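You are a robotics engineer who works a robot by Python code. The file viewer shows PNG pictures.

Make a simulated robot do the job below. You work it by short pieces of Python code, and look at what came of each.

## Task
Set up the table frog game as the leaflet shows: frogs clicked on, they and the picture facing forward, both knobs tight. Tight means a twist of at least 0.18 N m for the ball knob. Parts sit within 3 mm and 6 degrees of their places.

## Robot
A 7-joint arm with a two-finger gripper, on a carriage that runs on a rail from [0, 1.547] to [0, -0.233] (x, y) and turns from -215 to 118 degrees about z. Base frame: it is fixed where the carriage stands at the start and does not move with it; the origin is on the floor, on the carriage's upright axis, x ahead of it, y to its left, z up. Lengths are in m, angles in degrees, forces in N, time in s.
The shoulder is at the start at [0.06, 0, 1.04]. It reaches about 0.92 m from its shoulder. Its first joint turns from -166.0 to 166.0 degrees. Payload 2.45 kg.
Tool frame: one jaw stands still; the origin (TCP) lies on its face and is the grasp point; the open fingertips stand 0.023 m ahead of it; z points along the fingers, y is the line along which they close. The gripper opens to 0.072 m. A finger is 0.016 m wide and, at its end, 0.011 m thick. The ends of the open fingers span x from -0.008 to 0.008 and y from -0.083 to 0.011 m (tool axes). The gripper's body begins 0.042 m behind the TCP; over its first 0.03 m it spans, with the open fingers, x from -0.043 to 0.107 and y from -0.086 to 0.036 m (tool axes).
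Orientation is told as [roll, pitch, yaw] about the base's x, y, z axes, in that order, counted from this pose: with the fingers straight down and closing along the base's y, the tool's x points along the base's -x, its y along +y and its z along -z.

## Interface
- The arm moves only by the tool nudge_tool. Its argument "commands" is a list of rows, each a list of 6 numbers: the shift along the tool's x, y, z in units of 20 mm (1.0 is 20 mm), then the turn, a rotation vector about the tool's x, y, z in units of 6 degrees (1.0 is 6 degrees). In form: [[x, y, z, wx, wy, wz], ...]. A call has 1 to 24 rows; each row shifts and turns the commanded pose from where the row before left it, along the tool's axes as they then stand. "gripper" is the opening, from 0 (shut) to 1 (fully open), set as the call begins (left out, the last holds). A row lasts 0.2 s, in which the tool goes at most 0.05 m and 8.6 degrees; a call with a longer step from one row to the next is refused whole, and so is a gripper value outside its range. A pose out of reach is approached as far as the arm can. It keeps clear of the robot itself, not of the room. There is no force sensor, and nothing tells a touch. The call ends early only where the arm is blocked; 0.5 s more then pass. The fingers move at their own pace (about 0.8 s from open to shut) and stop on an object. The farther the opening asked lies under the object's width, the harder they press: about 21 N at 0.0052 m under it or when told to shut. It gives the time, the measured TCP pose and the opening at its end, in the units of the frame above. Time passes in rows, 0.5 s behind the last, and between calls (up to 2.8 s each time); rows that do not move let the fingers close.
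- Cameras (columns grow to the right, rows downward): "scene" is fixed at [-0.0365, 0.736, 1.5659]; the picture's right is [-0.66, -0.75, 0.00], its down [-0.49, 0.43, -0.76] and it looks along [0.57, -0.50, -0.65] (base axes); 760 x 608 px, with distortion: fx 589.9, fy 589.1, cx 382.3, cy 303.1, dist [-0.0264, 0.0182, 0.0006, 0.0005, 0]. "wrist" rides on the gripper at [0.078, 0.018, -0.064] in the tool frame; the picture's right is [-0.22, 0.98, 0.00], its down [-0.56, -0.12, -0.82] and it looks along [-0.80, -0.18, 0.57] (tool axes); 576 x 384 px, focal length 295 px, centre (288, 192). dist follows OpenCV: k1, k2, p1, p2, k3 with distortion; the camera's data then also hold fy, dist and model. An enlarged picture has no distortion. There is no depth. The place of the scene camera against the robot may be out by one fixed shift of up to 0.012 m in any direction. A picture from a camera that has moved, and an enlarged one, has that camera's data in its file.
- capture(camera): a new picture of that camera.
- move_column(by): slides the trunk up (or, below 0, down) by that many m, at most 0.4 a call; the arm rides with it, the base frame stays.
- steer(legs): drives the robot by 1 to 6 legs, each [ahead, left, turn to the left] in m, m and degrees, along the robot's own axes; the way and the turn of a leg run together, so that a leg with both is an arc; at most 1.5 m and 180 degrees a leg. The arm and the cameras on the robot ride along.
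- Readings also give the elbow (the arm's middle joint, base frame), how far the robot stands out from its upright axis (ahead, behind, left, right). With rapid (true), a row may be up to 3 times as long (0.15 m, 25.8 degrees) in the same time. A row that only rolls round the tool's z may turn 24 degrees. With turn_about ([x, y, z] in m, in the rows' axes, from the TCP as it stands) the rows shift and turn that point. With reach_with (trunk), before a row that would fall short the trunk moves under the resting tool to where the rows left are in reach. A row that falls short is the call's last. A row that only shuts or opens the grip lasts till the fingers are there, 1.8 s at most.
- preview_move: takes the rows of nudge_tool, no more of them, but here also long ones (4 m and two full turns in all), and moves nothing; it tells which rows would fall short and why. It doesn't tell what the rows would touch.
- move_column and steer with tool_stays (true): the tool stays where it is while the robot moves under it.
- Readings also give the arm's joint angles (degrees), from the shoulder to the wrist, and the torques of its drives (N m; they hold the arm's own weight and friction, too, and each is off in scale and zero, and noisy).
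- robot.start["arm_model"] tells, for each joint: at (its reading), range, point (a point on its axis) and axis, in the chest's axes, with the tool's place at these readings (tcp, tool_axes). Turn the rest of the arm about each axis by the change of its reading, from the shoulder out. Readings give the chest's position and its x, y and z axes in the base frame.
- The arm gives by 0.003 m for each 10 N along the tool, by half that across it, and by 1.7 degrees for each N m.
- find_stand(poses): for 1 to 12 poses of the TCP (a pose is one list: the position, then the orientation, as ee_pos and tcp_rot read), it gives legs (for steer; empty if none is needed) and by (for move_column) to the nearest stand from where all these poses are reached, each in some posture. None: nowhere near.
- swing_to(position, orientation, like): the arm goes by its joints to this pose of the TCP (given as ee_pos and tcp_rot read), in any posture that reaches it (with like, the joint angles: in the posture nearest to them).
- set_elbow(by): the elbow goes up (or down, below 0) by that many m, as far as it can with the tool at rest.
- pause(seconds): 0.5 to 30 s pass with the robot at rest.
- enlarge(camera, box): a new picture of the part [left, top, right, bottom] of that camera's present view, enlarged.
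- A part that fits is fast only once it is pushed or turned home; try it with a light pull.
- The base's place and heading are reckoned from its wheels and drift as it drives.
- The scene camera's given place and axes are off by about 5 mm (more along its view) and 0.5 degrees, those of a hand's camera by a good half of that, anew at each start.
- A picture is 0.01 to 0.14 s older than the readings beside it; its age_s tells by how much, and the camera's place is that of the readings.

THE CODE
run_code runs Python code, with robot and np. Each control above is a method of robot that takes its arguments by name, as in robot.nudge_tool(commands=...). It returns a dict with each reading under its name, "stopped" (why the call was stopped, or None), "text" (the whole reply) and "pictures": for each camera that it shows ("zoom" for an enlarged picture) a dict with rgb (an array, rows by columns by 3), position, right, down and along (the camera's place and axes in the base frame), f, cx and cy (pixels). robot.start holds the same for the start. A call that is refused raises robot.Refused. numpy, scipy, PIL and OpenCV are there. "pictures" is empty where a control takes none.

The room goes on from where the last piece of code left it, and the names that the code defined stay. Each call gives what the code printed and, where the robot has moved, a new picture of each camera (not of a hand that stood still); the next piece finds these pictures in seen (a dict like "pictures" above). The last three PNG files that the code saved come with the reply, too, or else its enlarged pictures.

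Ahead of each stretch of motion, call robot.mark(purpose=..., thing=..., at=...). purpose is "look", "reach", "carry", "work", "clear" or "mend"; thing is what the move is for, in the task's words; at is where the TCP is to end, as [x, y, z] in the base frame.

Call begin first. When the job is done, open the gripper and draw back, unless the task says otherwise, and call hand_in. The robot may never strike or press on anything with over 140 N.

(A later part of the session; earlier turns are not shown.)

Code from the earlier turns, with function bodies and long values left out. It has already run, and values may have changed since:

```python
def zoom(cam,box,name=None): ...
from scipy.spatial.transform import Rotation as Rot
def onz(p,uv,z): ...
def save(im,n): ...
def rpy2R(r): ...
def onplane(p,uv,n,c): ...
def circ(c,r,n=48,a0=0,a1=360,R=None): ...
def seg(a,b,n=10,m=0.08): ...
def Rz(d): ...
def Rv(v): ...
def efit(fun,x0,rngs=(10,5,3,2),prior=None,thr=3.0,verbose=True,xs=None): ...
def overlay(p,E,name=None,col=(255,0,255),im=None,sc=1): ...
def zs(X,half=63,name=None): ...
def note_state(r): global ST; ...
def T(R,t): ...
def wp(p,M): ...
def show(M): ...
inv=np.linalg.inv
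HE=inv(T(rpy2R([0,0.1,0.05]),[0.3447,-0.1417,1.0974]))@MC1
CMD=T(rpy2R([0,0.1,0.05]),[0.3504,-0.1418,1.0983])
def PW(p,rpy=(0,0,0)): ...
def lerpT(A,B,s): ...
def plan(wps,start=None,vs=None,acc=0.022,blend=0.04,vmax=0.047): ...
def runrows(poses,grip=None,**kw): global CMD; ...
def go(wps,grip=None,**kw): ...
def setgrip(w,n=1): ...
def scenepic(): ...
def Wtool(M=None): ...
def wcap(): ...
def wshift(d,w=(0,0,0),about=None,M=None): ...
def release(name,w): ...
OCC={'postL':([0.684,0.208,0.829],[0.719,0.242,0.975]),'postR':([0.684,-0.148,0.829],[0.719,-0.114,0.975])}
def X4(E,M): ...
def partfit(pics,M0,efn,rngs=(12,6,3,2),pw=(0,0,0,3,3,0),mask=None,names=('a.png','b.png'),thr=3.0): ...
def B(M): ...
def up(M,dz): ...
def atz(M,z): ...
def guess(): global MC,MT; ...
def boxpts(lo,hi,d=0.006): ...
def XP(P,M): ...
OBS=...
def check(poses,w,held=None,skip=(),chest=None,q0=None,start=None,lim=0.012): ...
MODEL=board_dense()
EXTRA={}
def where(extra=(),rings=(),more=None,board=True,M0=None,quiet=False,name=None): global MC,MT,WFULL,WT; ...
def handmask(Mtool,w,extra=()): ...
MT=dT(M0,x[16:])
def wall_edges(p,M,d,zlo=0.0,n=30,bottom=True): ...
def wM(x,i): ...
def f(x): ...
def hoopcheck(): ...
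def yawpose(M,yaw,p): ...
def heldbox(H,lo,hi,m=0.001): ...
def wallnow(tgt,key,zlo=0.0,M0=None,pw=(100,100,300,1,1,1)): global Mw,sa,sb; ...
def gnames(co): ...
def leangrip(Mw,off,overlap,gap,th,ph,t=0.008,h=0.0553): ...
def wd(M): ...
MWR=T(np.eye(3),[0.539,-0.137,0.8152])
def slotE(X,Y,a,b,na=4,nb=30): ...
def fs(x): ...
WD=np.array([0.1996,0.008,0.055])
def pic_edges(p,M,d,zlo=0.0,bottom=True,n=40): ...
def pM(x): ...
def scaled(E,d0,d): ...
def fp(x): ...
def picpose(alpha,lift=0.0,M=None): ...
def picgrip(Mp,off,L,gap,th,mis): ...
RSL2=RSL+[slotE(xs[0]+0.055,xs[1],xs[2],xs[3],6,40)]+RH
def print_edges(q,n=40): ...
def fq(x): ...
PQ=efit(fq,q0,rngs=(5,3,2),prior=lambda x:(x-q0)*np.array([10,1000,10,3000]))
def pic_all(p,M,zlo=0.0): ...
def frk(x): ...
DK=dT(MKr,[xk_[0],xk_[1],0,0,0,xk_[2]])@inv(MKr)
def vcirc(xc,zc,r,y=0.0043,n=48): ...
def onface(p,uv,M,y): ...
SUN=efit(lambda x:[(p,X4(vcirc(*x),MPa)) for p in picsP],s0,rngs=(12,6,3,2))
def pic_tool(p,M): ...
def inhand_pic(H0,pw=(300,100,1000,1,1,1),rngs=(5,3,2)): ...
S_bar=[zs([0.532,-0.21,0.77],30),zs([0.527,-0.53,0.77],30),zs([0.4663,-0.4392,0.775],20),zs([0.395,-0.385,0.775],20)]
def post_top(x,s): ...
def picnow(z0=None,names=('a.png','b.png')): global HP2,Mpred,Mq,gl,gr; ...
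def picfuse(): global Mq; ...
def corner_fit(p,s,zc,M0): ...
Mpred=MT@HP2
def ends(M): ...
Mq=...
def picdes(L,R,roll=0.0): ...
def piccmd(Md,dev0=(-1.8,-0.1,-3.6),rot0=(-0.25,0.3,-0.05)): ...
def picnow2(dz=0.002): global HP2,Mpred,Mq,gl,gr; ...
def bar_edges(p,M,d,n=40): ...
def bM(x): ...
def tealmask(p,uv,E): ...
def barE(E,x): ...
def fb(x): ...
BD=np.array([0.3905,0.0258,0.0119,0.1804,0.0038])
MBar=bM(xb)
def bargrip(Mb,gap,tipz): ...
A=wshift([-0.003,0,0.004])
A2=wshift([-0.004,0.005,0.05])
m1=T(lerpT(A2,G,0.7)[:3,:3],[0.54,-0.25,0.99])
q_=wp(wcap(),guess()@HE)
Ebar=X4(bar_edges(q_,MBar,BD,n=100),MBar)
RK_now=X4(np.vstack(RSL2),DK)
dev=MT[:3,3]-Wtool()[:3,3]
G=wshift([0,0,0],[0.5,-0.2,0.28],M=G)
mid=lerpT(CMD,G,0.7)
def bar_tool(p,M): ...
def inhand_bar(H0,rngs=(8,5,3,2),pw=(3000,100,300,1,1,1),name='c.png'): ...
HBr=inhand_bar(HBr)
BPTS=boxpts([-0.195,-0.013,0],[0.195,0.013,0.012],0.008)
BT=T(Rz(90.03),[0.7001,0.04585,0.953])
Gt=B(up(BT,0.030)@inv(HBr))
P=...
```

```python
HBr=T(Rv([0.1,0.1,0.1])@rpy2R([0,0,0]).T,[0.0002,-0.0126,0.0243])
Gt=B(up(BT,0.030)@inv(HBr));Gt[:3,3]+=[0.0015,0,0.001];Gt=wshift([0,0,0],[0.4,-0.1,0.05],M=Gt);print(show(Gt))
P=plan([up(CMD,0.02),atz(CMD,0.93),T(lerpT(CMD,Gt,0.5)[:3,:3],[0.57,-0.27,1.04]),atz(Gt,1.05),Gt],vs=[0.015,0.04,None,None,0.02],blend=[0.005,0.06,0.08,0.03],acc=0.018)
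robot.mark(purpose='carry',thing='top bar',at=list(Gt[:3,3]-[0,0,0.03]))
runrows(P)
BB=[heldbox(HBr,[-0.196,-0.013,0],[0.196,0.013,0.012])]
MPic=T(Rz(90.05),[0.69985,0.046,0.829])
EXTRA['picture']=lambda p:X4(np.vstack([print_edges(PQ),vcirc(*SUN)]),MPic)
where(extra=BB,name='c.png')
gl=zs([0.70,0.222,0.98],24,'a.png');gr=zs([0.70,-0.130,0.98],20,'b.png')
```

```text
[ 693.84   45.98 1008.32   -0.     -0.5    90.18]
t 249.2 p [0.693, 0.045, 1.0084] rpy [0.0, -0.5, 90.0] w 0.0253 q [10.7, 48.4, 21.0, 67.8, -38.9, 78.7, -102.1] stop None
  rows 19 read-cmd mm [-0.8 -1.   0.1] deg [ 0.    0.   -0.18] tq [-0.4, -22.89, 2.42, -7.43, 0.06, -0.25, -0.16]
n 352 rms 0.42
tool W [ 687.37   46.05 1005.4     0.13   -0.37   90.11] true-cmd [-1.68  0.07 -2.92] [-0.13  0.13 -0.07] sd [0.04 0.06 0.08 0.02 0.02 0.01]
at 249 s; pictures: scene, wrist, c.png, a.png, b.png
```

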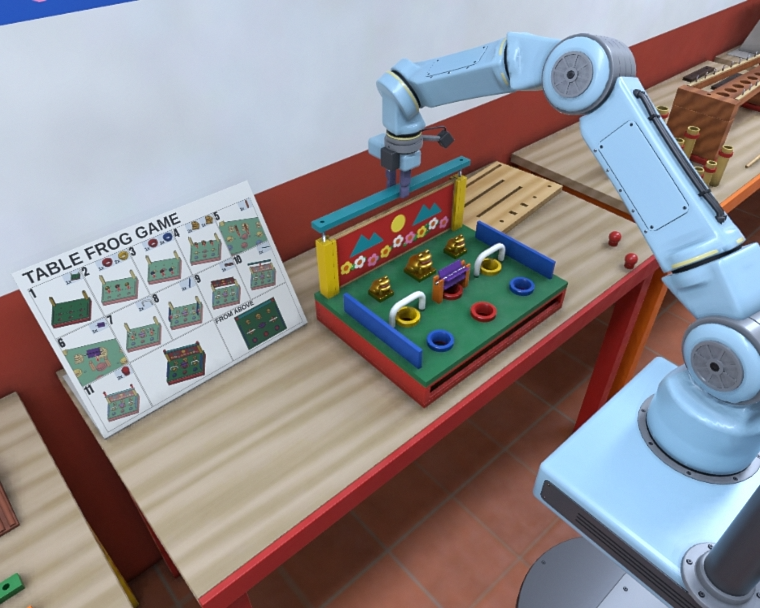

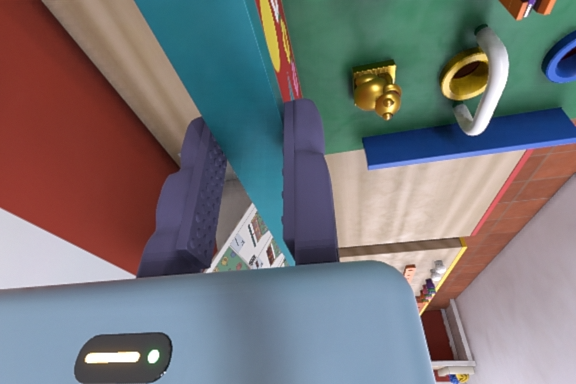

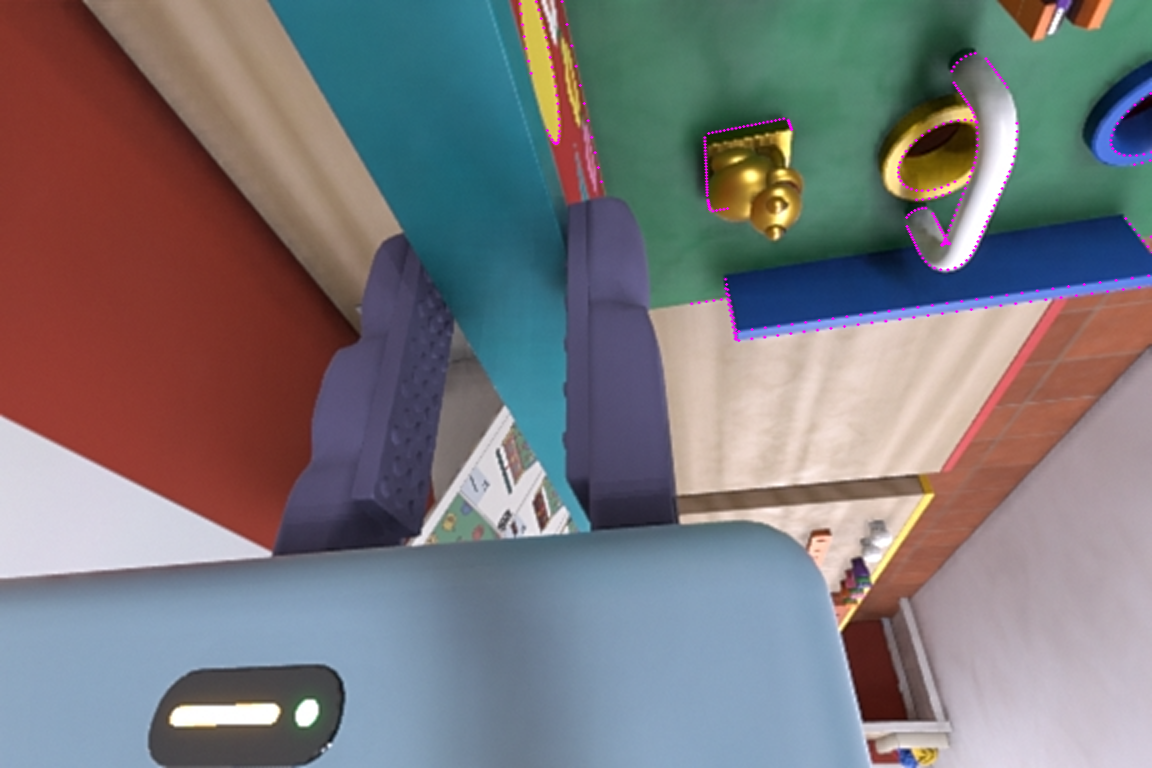

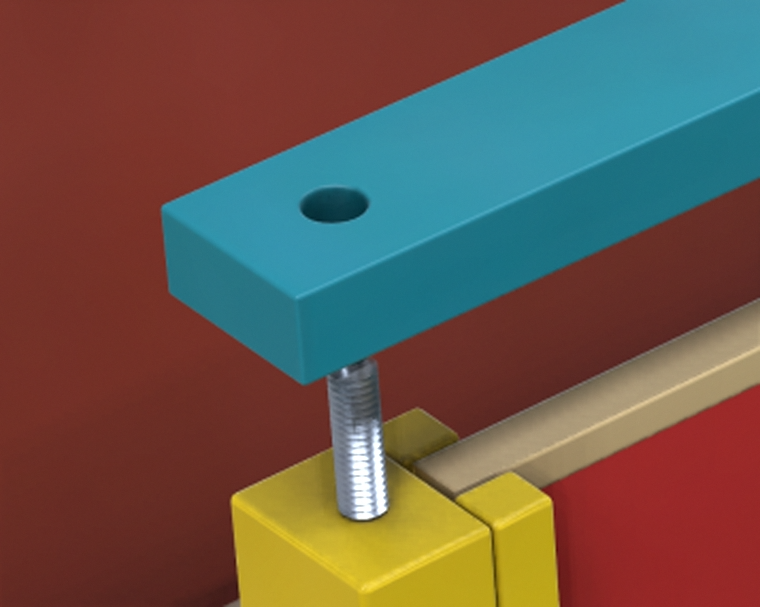

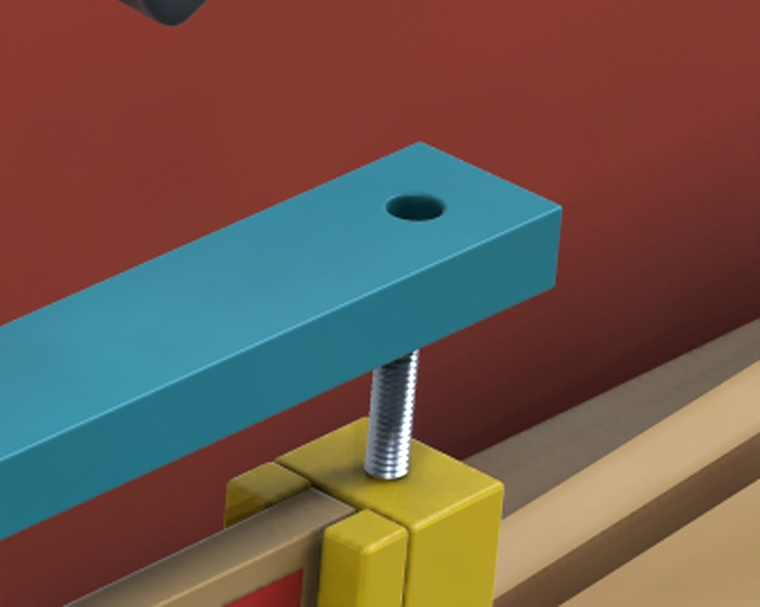

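```python
def cyl_edges(p,c,r,z0,z1,n=14):
    d=np.array(p['position'])[:2]-c;d/=np.linalg.norm(d);nn=np.array([-d[1],d[0]])
    return np.vstack([seg(np.r_[c+s*r*nn,z0],np.r_[c+s*r*nn,z1],n,0.0) for s in(1,-1)])
STUD={}
for k,p,c0 in(('L',gl,np.array([0.69975,0.2264])),('R',gr,np.array([0.70,-0.1345]))):
    x=efit(lambda x:[(p,cyl_edges(p,np.array([c0[0],x[0]]),x[1],0.955,0.970))],np.array([c0[1],0.003]),rngs=(6,3,2),verbose=False)
    STUD[k]=np.array([c0[0],x[0]]);print(k,x*1000)
HBr=inhand_bar(HBr,pw=(3000,100,300,30,1,1))
def barnow(dz=0.001,name=True):
    global gl,gr,Mq,Mpred
    Mpred=MT@HBr
    zc=Mpred[2,3]+0.003
    gl=zs([0.70,0.222,zc],24);gr=zs([0.70,-0.130,zc],20)
    def be(p,M): return bar_edges(p,M,BD,n=130)
    Mq=partfit([gl,gr],up(Mpred,dz),be,rngs=(16,8,5,3,2),pw=(20000,100,100,1,10,30),mask=tealmask,names=(None,None))
    for p,k,n in((gl,'L','a.png'),(gr,'R','b.png')):
        overlay(p,circ(np.r_[STUD[k],XP(np.array([[(1 if k=='L' else -1)*BD[3],0,BD[2]]]),Mq)[0][2]],0.003,24,0,360),n if name else None,col=(255,255,0),im=overlay(p,X4(be(p,Mq),Mq)))
    for M,nm in((Mpred,'wrist'),(Mq,'fused')):
        print(nm,[((XP(np.array([[s*BD[3],0,0]]),M)[0]-np.r_[STUD[k],0.953])*1000).round(2).tolist() for s,k in((1,'L'),(-1,'R'))])
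barnow()
```

```text
L [226.6697   2.7688]
R [-134.1579    2.8621]
n 121 rms 0.29
part [  0.2  -12.05  23.2 ] [ 179.9     0.03 -179.71] moved [ 0.    0.55 -1.1   0.   -0.13  0.19] sd [0.1  0.02 0.05 0.01 0.08 0.04]
tip in bar frame [[ 0.1383 12.053   0.2236]] [ 0.1  -0.03  0.29]
Traceback (most recent call last):
  File "code189", line 21, in <module>
    barnow()
    ~~~~~~^^
  File "code189", line 16, in barnow
    Mq=partfit([gl,gr],up(Mpred,dz),be,rngs=(16,8,5,3,2),pw=(20000,100,100,1,10,30),mask=tealmask,names=(None,None))
  File "code50", line 25, in partfit
    if mask is not None: E=E[mask(p,None,X4(E,M0))]
                             ~~~~^^^^^^^^^^^^^^^^^
  File "code183", line 8, in tealmask
    im=p['rgb'].astype(float);H,Wd=im.shape[:2];ok=np.zeros(len(uv),bool)
                                                            ~~~^^^^
TypeError: object of type 'NoneType' has no len()
at 249 s; pictures: c.png
```

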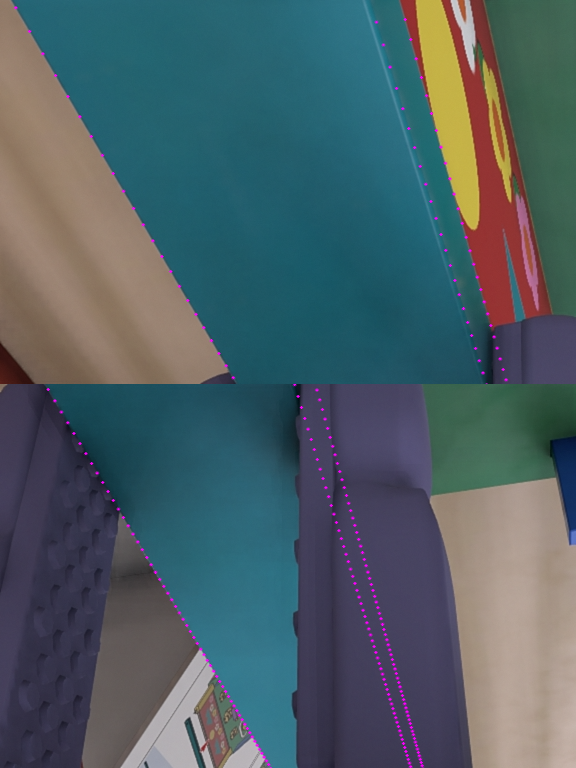

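```python
HBr=T(Rv([0.1,0.0,0.05])@rpy2R([0,0,0]).T,[0.0002,-0.0126,0.0243])
def barnow(dz=0.001,name=True):
    global gl,gr,Mq,Mpred
    Mpred=MT@HBr
    zc=Mpred[2,3]+0.003
    gl=zs([0.70,0.222,zc],24);gr=zs([0.70,-0.130,zc],20)
    def be(p,M): return bar_edges(p,M,BD,n=130)
    Mq=partfit([gl,gr],up(Mpred,dz),be,rngs=(16,8,5,3,2),pw=(20000,100,100,1,10,30),names=(None,None))
    for p,k,n in((gl,'L','a.png'),(gr,'R','b.png')):
        overlay(p,circ(np.r_[STUD[k],XP(np.array([[(1 if k=='L' else -1)*BD[3],0,BD[2]]]),Mq)[0][2]],0.003,24,0,360),n if name else None,col=(255,255,0),im=overlay(p,X4(be(p,Mq),Mq)))
    for M,nm in((Mpred,'wrist'),(Mq,'fused')):
        print(nm,[((XP(np.array([[s*BD[3],0,0]]),M)[0]-np.r_[STUD[k],0.953])*1000).round(2).tolist() for s,k in((1,'L'),(-1,'R'))])
barnow()
```

```text
n 131 rms 0.37
part [699.91  46.68 981.46] [ 0.06 -0.54 90.06] moved [-0.    0.64 -0.61  0.17  0.03 -0.01] sd [0.02 0.04 0.02 0.01 0.02 0.01]
wrist [[-0.04, -0.24, 29.24], [0.11, -0.2, 26.9]]
fused [[-0.02, 0.4, 30.17], [0.08, 0.44, 26.76]]
at 249 s; pictures: a.png, b.png
```

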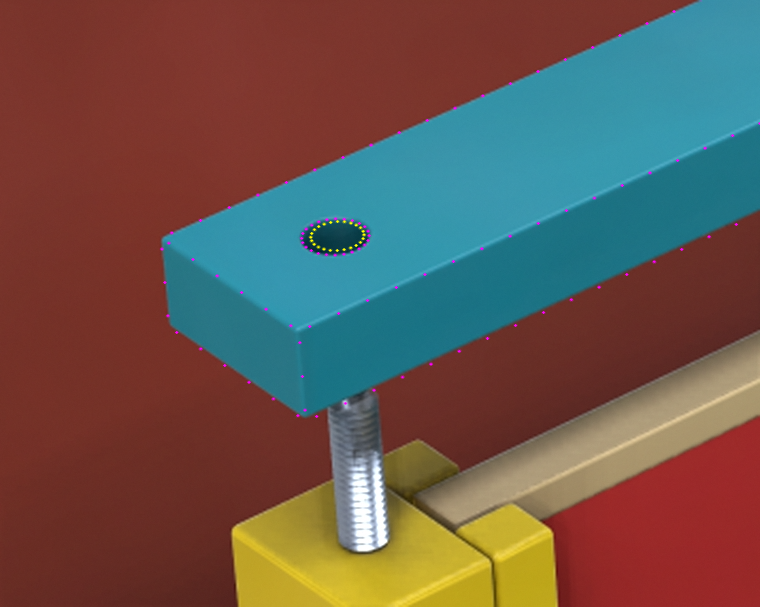

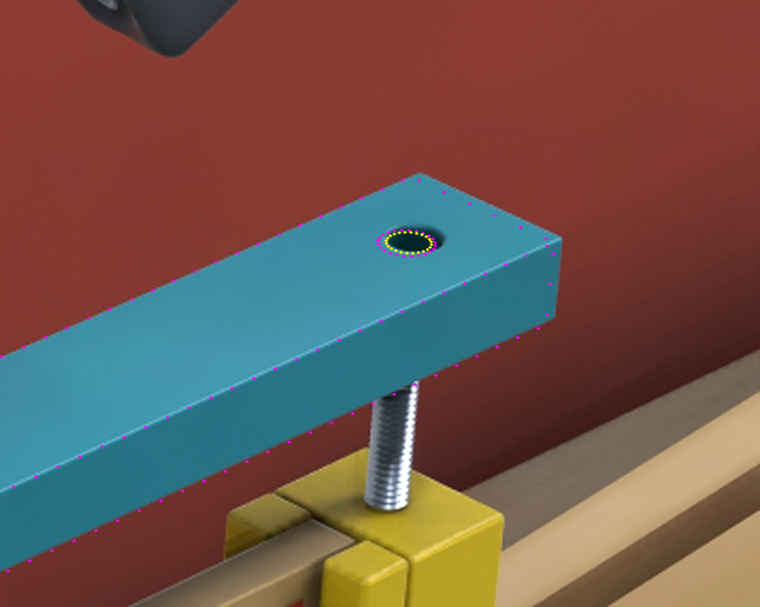

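```python
HBr=T(Rv([0.1,0.0,0.37])@rpy2R([0,0,0]).T,[0.0002,-0.0126,0.0243])
def barnow(dz=0.0005,name=True):
    global gl,gr,Mq,Mpred
    Mpred=MT@HBr
    zc=Mpred[2,3]+0.003
    gl=zs([0.70,0.222,zc],24);gr=zs([0.70,-0.130,zc],20)
    def be(p,M): return bar_edges(p,M,BD,n=130)
    Mq=partfit([gl,gr],up(Mpred,dz),be,rngs=(14,8,5,3,2),pw=(20000,100,100,1,10,1),names=(None,None))
    for p,k,n in((gl,'L','a.png'),(gr,'R','b.png')):
        overlay(p,circ(np.r_[STUD[k],XP(np.array([[(1 if k=='L' else -1)*BD[3],0,BD[2]]]),Mq)[0][2]],0.003,24,0,360),n if name else None,col=(255,255,0),im=overlay(p,X4(be(p,Mq),Mq)))
    for M,nm in((Mpred,'wrist'),(Mq,'fused')):
        print(nm,[((XP(np.array([[s*BD[3],0,0]]),M)[0]-np.r_[STUD[k],0.953])*1000).round(2).tolist() for s,k in((1,'L'),(-1,'R'))])
barnow()
```

```text
n 156 rms 0.35
part [699.91  46.03 981.46] [ 0.06 -0.32 89.76] moved [ 0.   -0.01 -0.11 -0.05  0.03  0.02] sd [0.02 0.02 0.01 0.   0.02 0.01]
wrist [[0.97, -0.24, 29.24], [-0.9, -0.2, 26.9]]
fused [[0.91, -0.25, 29.46], [-0.84, -0.21, 27.46]]
at 249 s; pictures: a.png, b.png
```

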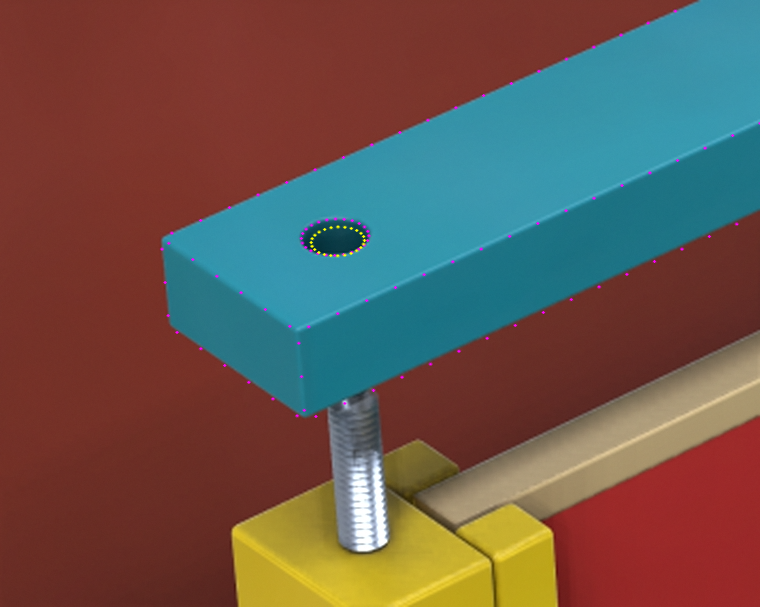

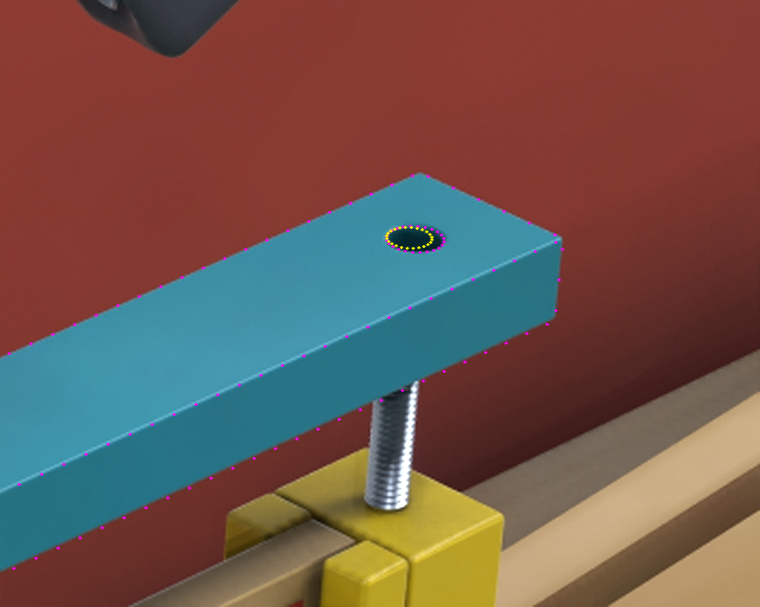

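```python
c=Mq[:3,3]-MT[:3,3]+CMD[:3,3]
A=wshift([0,0.0001,-0.0052],[-0.2,0,0.27],about=c)
runrows([lerpT(CMD,A,0.6),A])
where(extra=BB,quiet=True);barnow()
```

```text
t 250.1 p [0.694, 0.0456, 1.0025] rpy [-0.1, -0.1, 90.4] w 0.0253 q [11.6, 48.8, 22.8, 68.4, -40.6, 78.1, -101.1] stop None
  rows 2 read-cmd mm [ 0.2 -0.5 -0.6] deg [-0.2  -0.1  -0.05] tq [-0.34, -22.91, 2.56, -7.63, 0.15, -0.04, -0.14]
tool W [687.2   45.53 999.78  -0.01  -0.07  90.55] true-cmd [-1.84 -0.57 -3.34] [-0.23 -0.01  0.1 ] sd [0.04 0.06 0.08 0.02 0.02 0.01]
n 162 rms 0.36
part [699.8   45.6  976.11] [-0.12 -0.   90.21] moved [ 0.    0.12  0.13 -0.07 -0.01  0.03] sd [0.02 0.02 0.02 0.   0.02 0.01]
wrist [[-0.5, -0.79, 22.71], [0.36, -0.76, 22.25]]
fused [[-0.6, -0.67, 23.12], [0.46, -0.64, 23.1]]
at 250 s; pictures: scene, wrist, a.png, b.png
```

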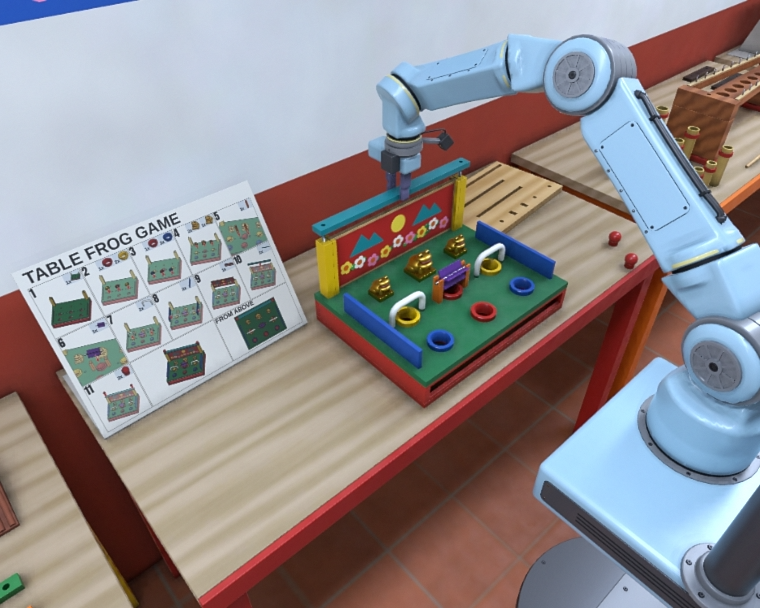

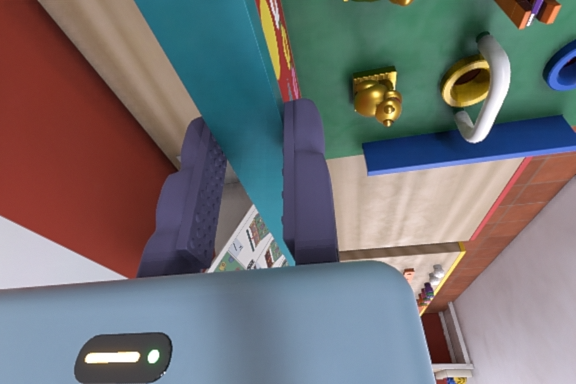

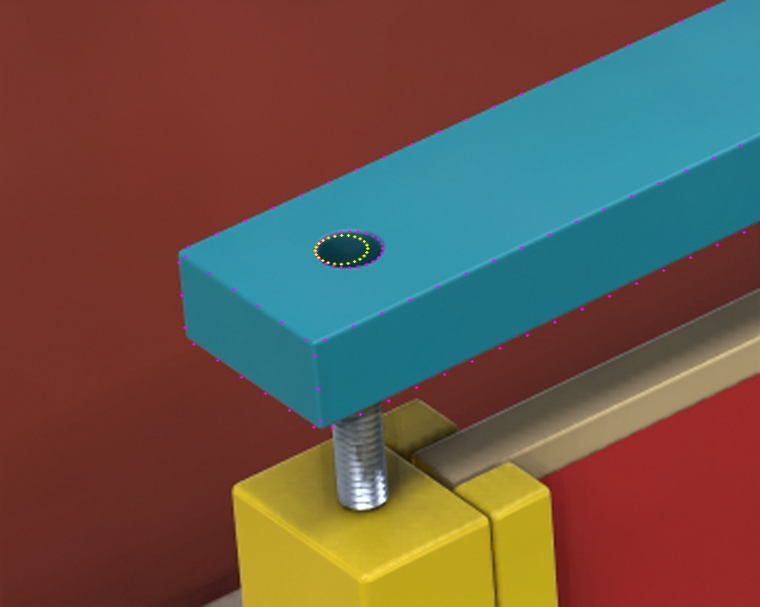

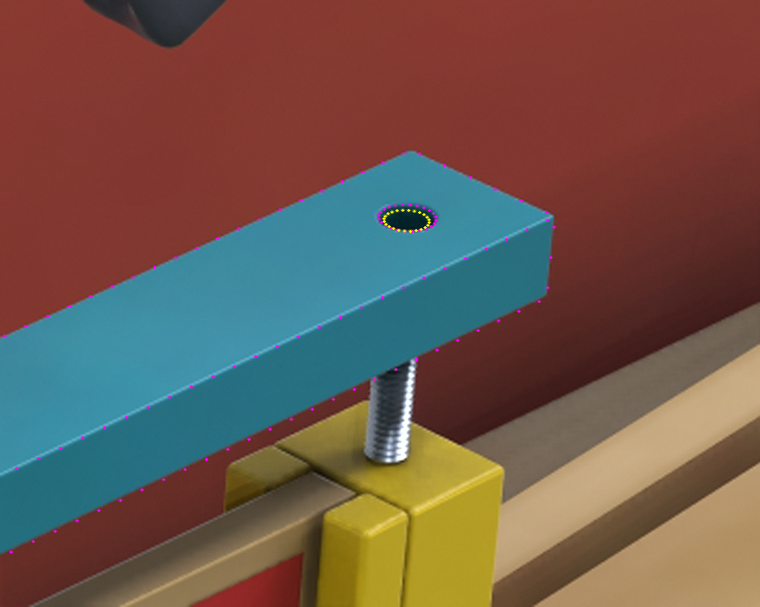

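```python
c=Mq[:3,3]-MT[:3,3]+CMD[:3,3]
A=wshift([0,0.0005,-0.0003],[0,0,-0.1],about=c)
runrows([A,up(A,-0.001),up(A,-0.003),up(A,-0.0052)])
where(extra=BB,quiet=True);barnow()
```

```text
t 251.2 p [0.6926, 0.047, 0.9963] rpy [-0.1, 0.0, 90.4] w 0.0253 q [11.6, 49.0, 22.7, 68.9, -40.4, 77.2, -100.5] stop None
  rows 4 read-cmd mm [-1.2  0.4 -1.3] deg [-0.3  -0.1   0.05] tq [-0.76, -22.46, 2.61, -7.63, 0.07, -0.21, -0.08]
tool W [686.7   45.8  994.45   0.    -0.13  90.53] true-cmd [-2.34 -0.82 -3.18] [-0.17  0.    0.18] sd [0.05 0.08 0.1  0.03 0.02 0.01]
n 156 rms 0.34
part [699.3   45.69 971.07] [-0.1  -0.02 90.15] moved [ 0.   -0.09  0.43 -0.11 -0.01 -0.01] sd [0.02 0.02 0.01 0.   0.02 0.01]
wrist [[-0.95, -0.5, 17.55], [-0.2, -0.47, 16.74]]
fused [[-0.91, -0.58, 18.14], [-0.23, -0.56, 18.01]]
at 251 s; pictures: scene, wrist, a.png, b.png
```

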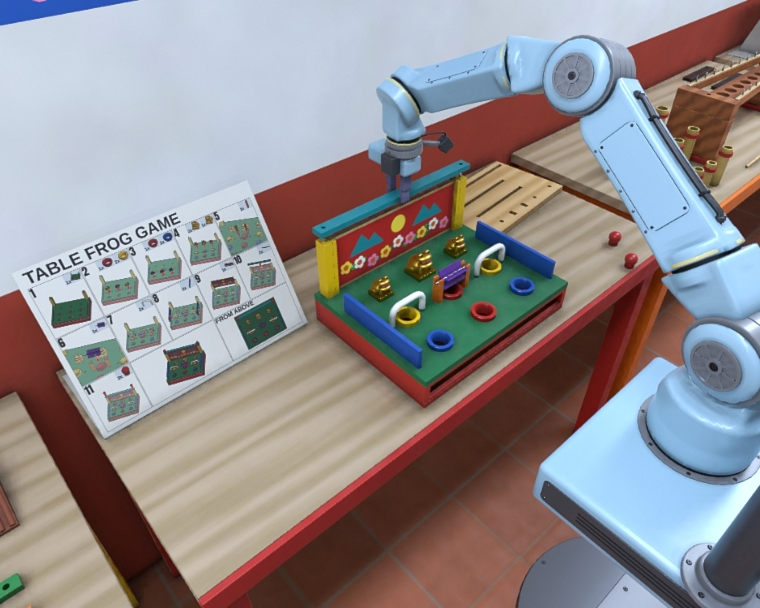

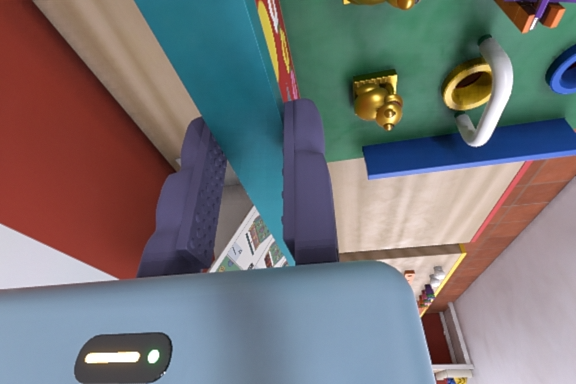

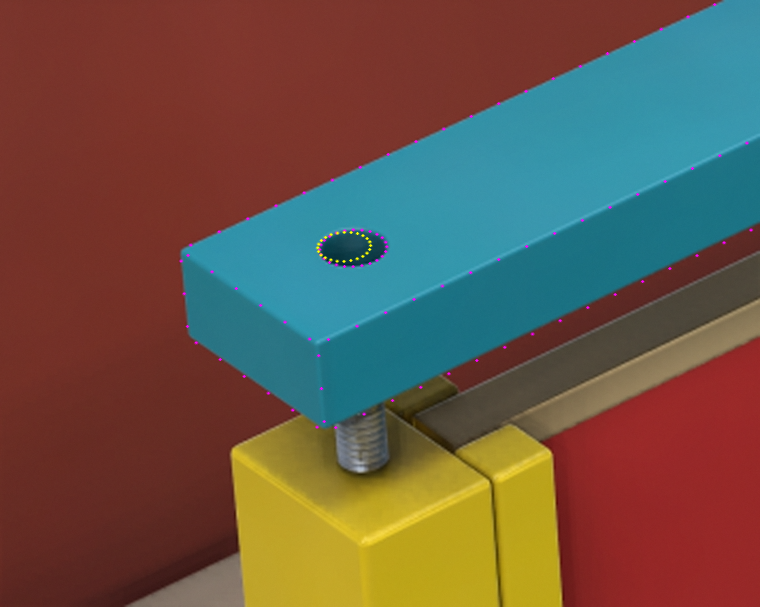

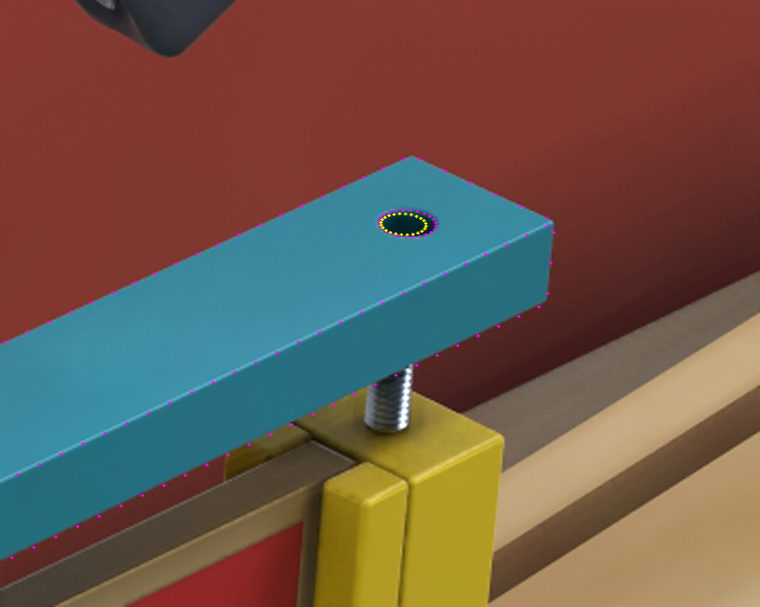

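```python
A=wshift([0.0004,0.0003,-0.003])
runrows([A,up(A,-0.005),up(A,-0.010),up(A,-0.014),up(A,-0.0162)])
where(extra=BB,quiet=True);barnow()
```

```text
t 252.3 p [0.6935, 0.0462, 0.9802] rpy [-0.3, -0.1, 90.3] w 0.0253 q [11.6, 50.2, 22.6, 69.8, -40.1, 74.6, -99.1] stop None
  rows 5 read-cmd mm [-0.7 -0.7  1.8] deg [-0.2  -0.3  -0.05] tq [-0.23, -20.83, 2.53, -5.84, 0.11, -0.11, -0.12]
tool W [687.8   45.98 977.27  -0.16  -0.12  90.44] true-cmd [-1.65 -0.95 -1.16] [-0.18 -0.16  0.09] sd [0.05 0.08 0.1  0.03 0.02 0.01]
n 174 rms 0.44
part [700.47  46.   953.69] [-0.22 -0.09 90.11] moved [ 0.    0.07  0.19 -0.03  0.04  0.04] sd [0.02 0.03 0.02 0.01 0.03 0.01]
wrist [[0.5, -0.34, 0.38], [0.68, -0.31, -0.38]]
fused [[0.37, -0.27, 0.98], [0.81, -0.24, 0.4]]
at 252 s; pictures: scene, wrist, a.png, b.png
```

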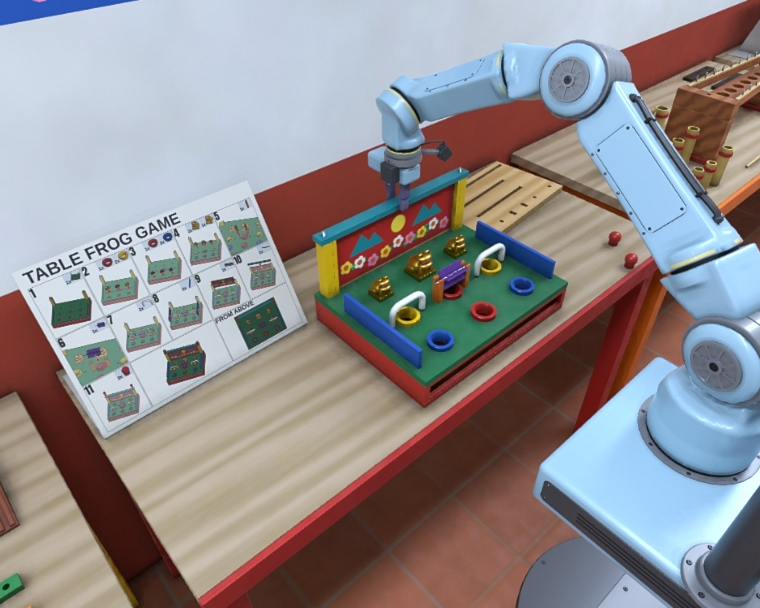

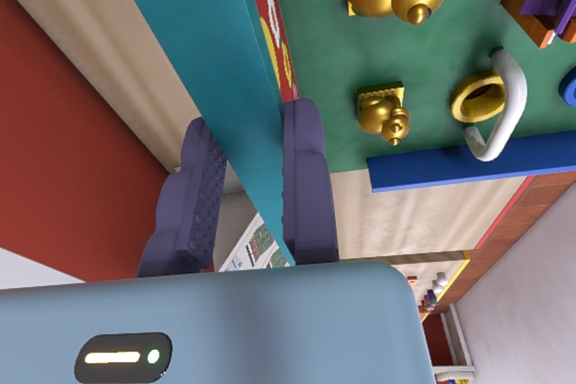

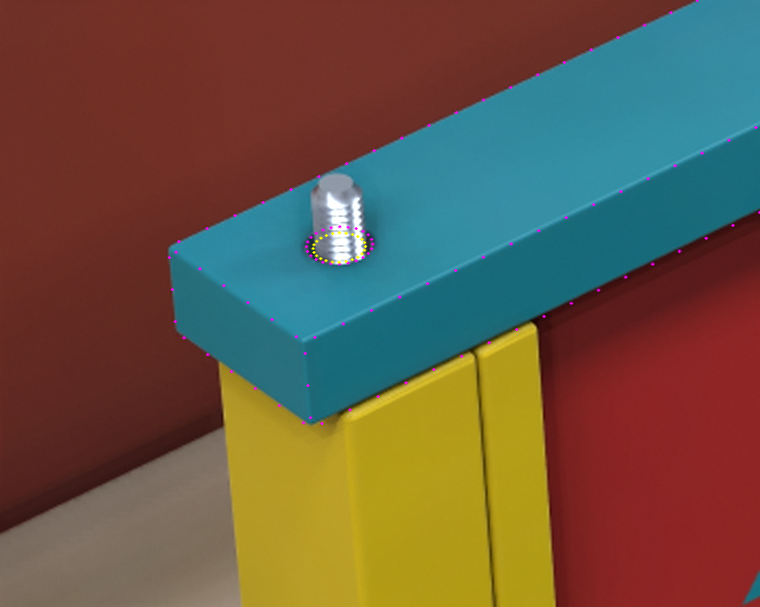

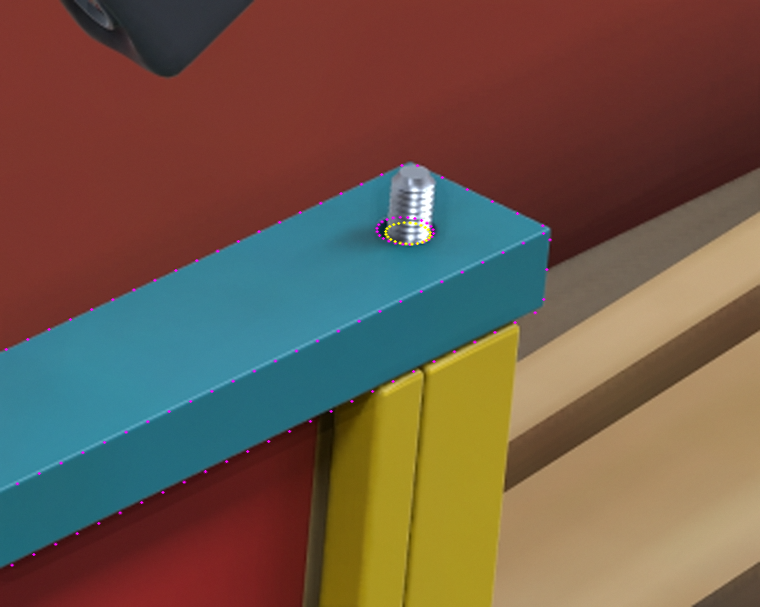

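```python
def knob_edges(p,M,d,neck=True):
    zc,R,rn,hn=d;c=XP(p['position'][None],inv(M))[0];C=np.array([0,0,zc]);v=c-C;D=np.linalg.norm(v);e=v/D
    a=np.cross([0,0,1],e);a/=np.linalg.norm(a);b=np.cross(e,a);k=R/D
    t=np.radians(np.linspace(-35,215,50));n=np.outer(np.cos(t),a)+np.outer(np.sin(t),b)
    E=[np.hstack([C+R*(n*np.sqrt(1-k*k)+e*k),np.outer(-np.sin(t),a)+np.outer(np.cos(t),b)])]
    if neck:
        az=np.degrees(np.arctan2(c[1],c[0]))
        N=np.vstack([circ([0,0,0],rn,20,az-75,az+75)]+[seg(s*rn*a+[0,0,0.0008],s*rn*a+[0,0,hn*0.75],6,0) for s in(1,-1)])
        E.append(N)
    return np.vstack(E)
def knobvis(p,M,d):
    E=knob_edges(p,M,d);c=XP(p['position'][None],inv(M))[0];C=np.array([0,0,d[0]]);u=E[:,:3]-c;u/=np.linalg.norm(u,axis=1)[:,None]
    dist=np.linalg.norm(np.cross(C-c,u),axis=1);ok=dist>d[1]+0.0005;ok[:50]=True;return ok
k0=np.array([0.4663,-0.4392,0.395,-0.385,0.021,0.0135,0.0098]);ZT=0.759
def kM(x,i): return T(np.eye(3),[x[2*i],x[2*i+1],ZT])
vis=[knobvis(S_bar[2+i],kM(k0,i),[*k0[4:],0.009]) for i in(0,1)]
def fk_(x): return [(S_bar[2+i],X4(knob_edges(S_bar[2+i],kM(x,i),[*x[4:],0.009])[vis[i]],kM(x,i))) for i in(0,1)]
xk=efit(fk_,k0,rngs=(25,14,8,4,3));print((xk*1000).round(2),(efit.sd*1000).round(2))
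for it,n in zip(fk_(xk),('a.png','b.png')): overlay(it[0],it[1],n)
z_=zs([xk[0],xk[1],0.777],11,'c.png')
print(OBS['leaflet'])
```

```text
n 161 rms 0.57
[ 466.4  -439.45  393.72 -388.32   20.45   14.04   10.83] [0.03 0.05 0.02 0.05 0.04 0.02 0.02]
(array([[1., 0., 0., 0.],
       [0., 1., 0., 0.],
       [0., 0., 1., 0.],
       [0., 0., 0., 1.]]), [0.72, 0.265, 0.76], [0.93, 0.7, 1.06])
at 252 s; pictures: a.png, b.png, c.png
```

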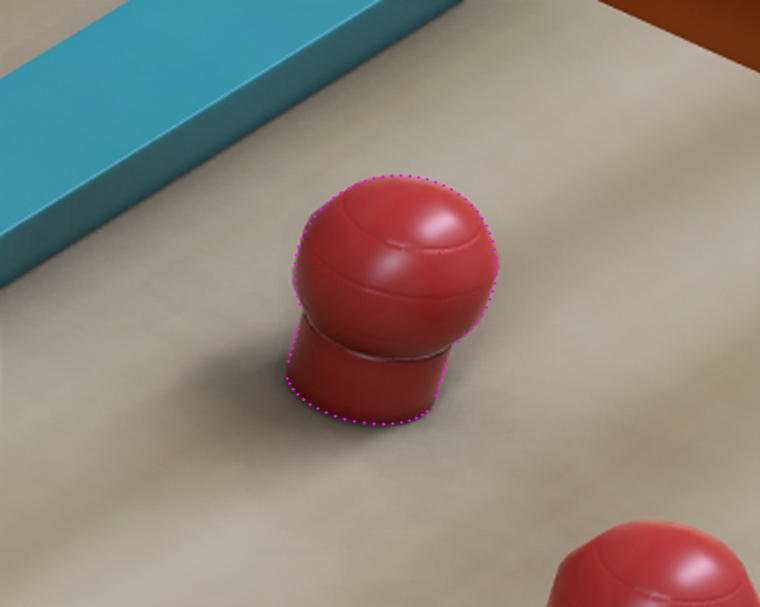

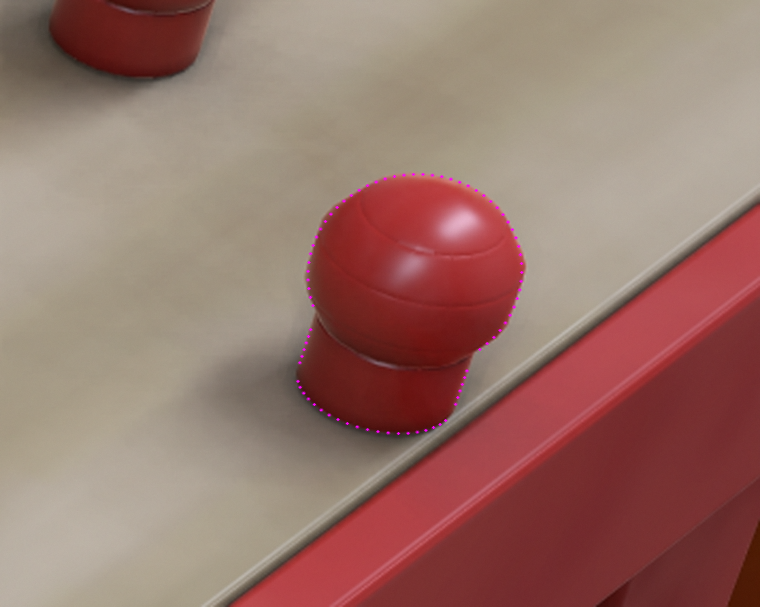

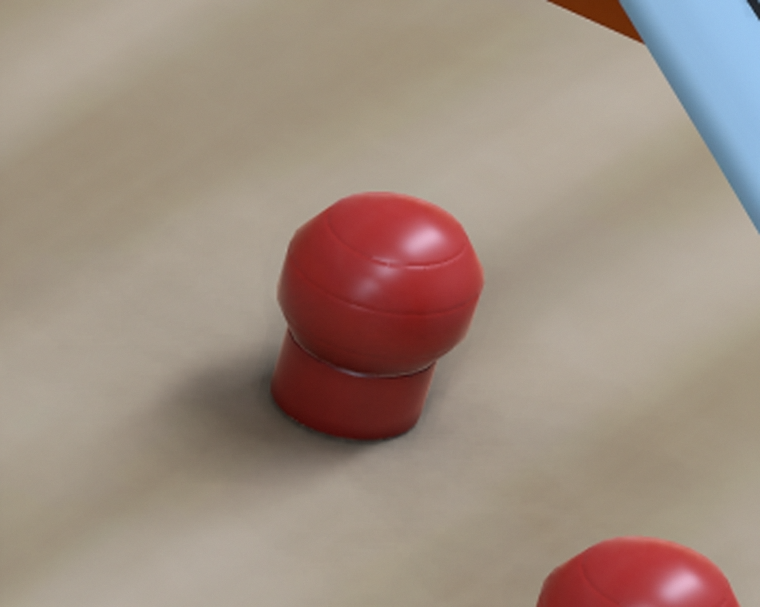

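```python
release('top bar',0.044)
MBarF=T(Rz(90.1),[0.7004,0.046,0.9535])
OBS['topbar']=(MBarF,np.array([-0.195,-0.013,0]),np.array([0.195,0.013,0.012]))
OCC['topbar']=(np.array([0.687,-0.150,0.9535]),np.array([0.714,0.242,0.9655]))
EXTRA['topbar']=lambda p:X4(bar_edges(p,MBarF,BD,n=130)[:-48],MBarF)
KD=np.array([0.02045,0.01404,0.01083,0.009])
KN=[kM(xk,0),kM(xk,1)]
for i in(0,1): OBS['knob%d'%(i+1)]=(KN[i],np.array([-0.0145,-0.0145,0]),np.array([0.0145,0.0145,0.035]))
sp_=scenepic()
for uv in((307,323),(105,436)): print(onz(sp_,uv,0.76))
for uv in((248,181),(14,273)): print(onplane(sp_,uv,[1,0,0],0.922))
def knobgrip(Mk,yaw,gap,tipz,r=0.0144):
    R=rpy2R([0,0,yaw]);return PW(Mk[:3,3]+R[:,1]*(r+gap)+[0,0,tipz+0.023],R)
BIAS=np.array([-0.003,-0.002,0.0012])
G=knobgrip(KN[0],90,0.006,0.017);G[:3,3]-=BIAS;G=wshift([0,0,0],[0.5,-0.2,0.2],M=G);print(show(G))
A=wshift([-0.003,0,0.004]);A2=wshift([-0.004,0.0,0.035])
m1=T(lerpT(A2,G,0.7)[:3,:3],[0.51,-0.28,0.985])
P=plan([A,A2,m1,atz(G,0.88),G],vs=[0.008,0.03,None,None,0.022],blend=[0.003,0.02,0.12,0.04])
m=check(P,0.044,lim=0.03)
```

```text
t 253.1 p [0.6945, 0.0458, 0.9774] rpy [-0.2, -0.1, 90.2] w 0.0444 q [11.6, 50.3, 22.6, 70.0, -40.0, 74.3, -98.9] stop None
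  rows 1 read-cmd mm [ 0.3 -1.1 -1. ] deg [-0.2  -0.2  -0.15] tq [-0.66, -22.14, 2.6, -7.47, 0.02, -0.35, -0.15]
[0.7242 0.2673 0.76  ]
[0.7225 0.6846 0.76  ]
[0.922  0.2429 0.9913]
[0.922  0.683  0.9883]
[ 453.8  -437.45  797.8    -0.2    -0.5    90.2 ]
19 rows; ik err 0.0000 q end [  56.   63.    9.   75.  -25.   51. -147.] min q4 69 min|q6| 51 q7 range -149.0 -104.0
  close: [(('fix', 'topbar'), np.float64(-1.0), 0), (('fix', 'knob1'), np.float64(2.8), 17), (('fix', 'picture'), np.float64(8.8), 0), (('mov', 'knob1'), np.float64(12.1), 18), (('fix', 'table'), np.float64(14.7), 18), (('mov', 'table'), np.float64(14.9), 18), (('mov', 'topbar'), np.float64(16.3), 4), (('mov', 'picture'), np.float64(27.8), 0)]
at 253 s; pictures: scene, wrist
```

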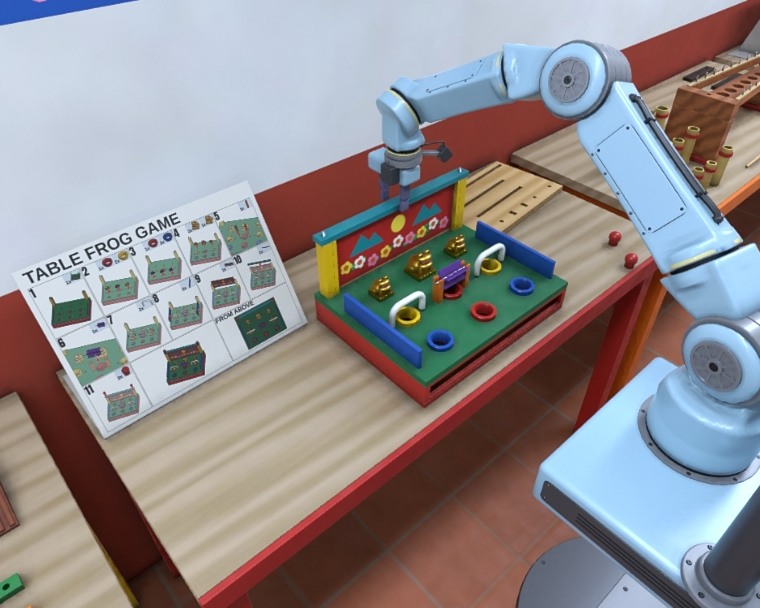

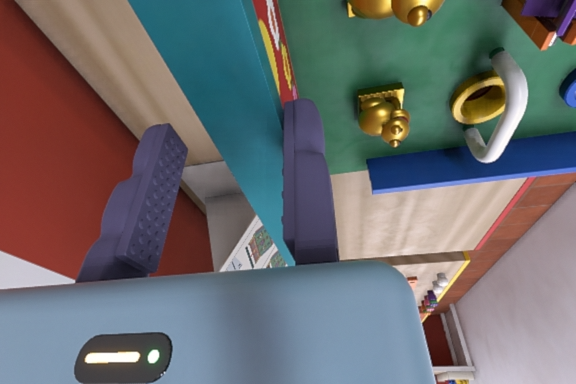

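```python
ang=np.degrees(np.arctan2(0.235,0.2))
OBS['leaflet']=(T(Rv([0,-ang,0]),[0.72,0,0.76]),np.array([0,0.24,-0.01]),np.array([0.33,0.70,0.005]))
robot.mark(purpose='reach',thing='ball knob',at=list(knobgrip(KN[0],90,0,0.0125)[:3,3]))
runrows(P)
guess();MT[:3,3]=Wtool()[:3,3]+BIAS;MC=MT@HE
kz=zoom('wrist',[170,20,350,140],'a.png')
sb=zs(KN[0][:3,3]+[0,0,0.02],22,'b.png')
overlay(wp(kz,MC),X4(knob_edges(wp(kz,MC),KN[0],KD),KN[0]),'c.png')
```

```text
t 257.4 p [0.4514, -0.4394, 0.7985] rpy [-0.3, -0.1, 90.3] w 0.0444 q [61.0, 63.9, 18.3, 75.1, -36.9, 51.9, -139.8] stop None
  rows 19 read-cmd mm [-2.4 -1.9  0.7] deg [-0.4 -0.1  0.1] tq [-0.47, -23.22, 2.89, -5.93, 0.16, 0.04, -0.16]
at 257 s; pictures: scene, wrist, a.png, b.png, c.png
```

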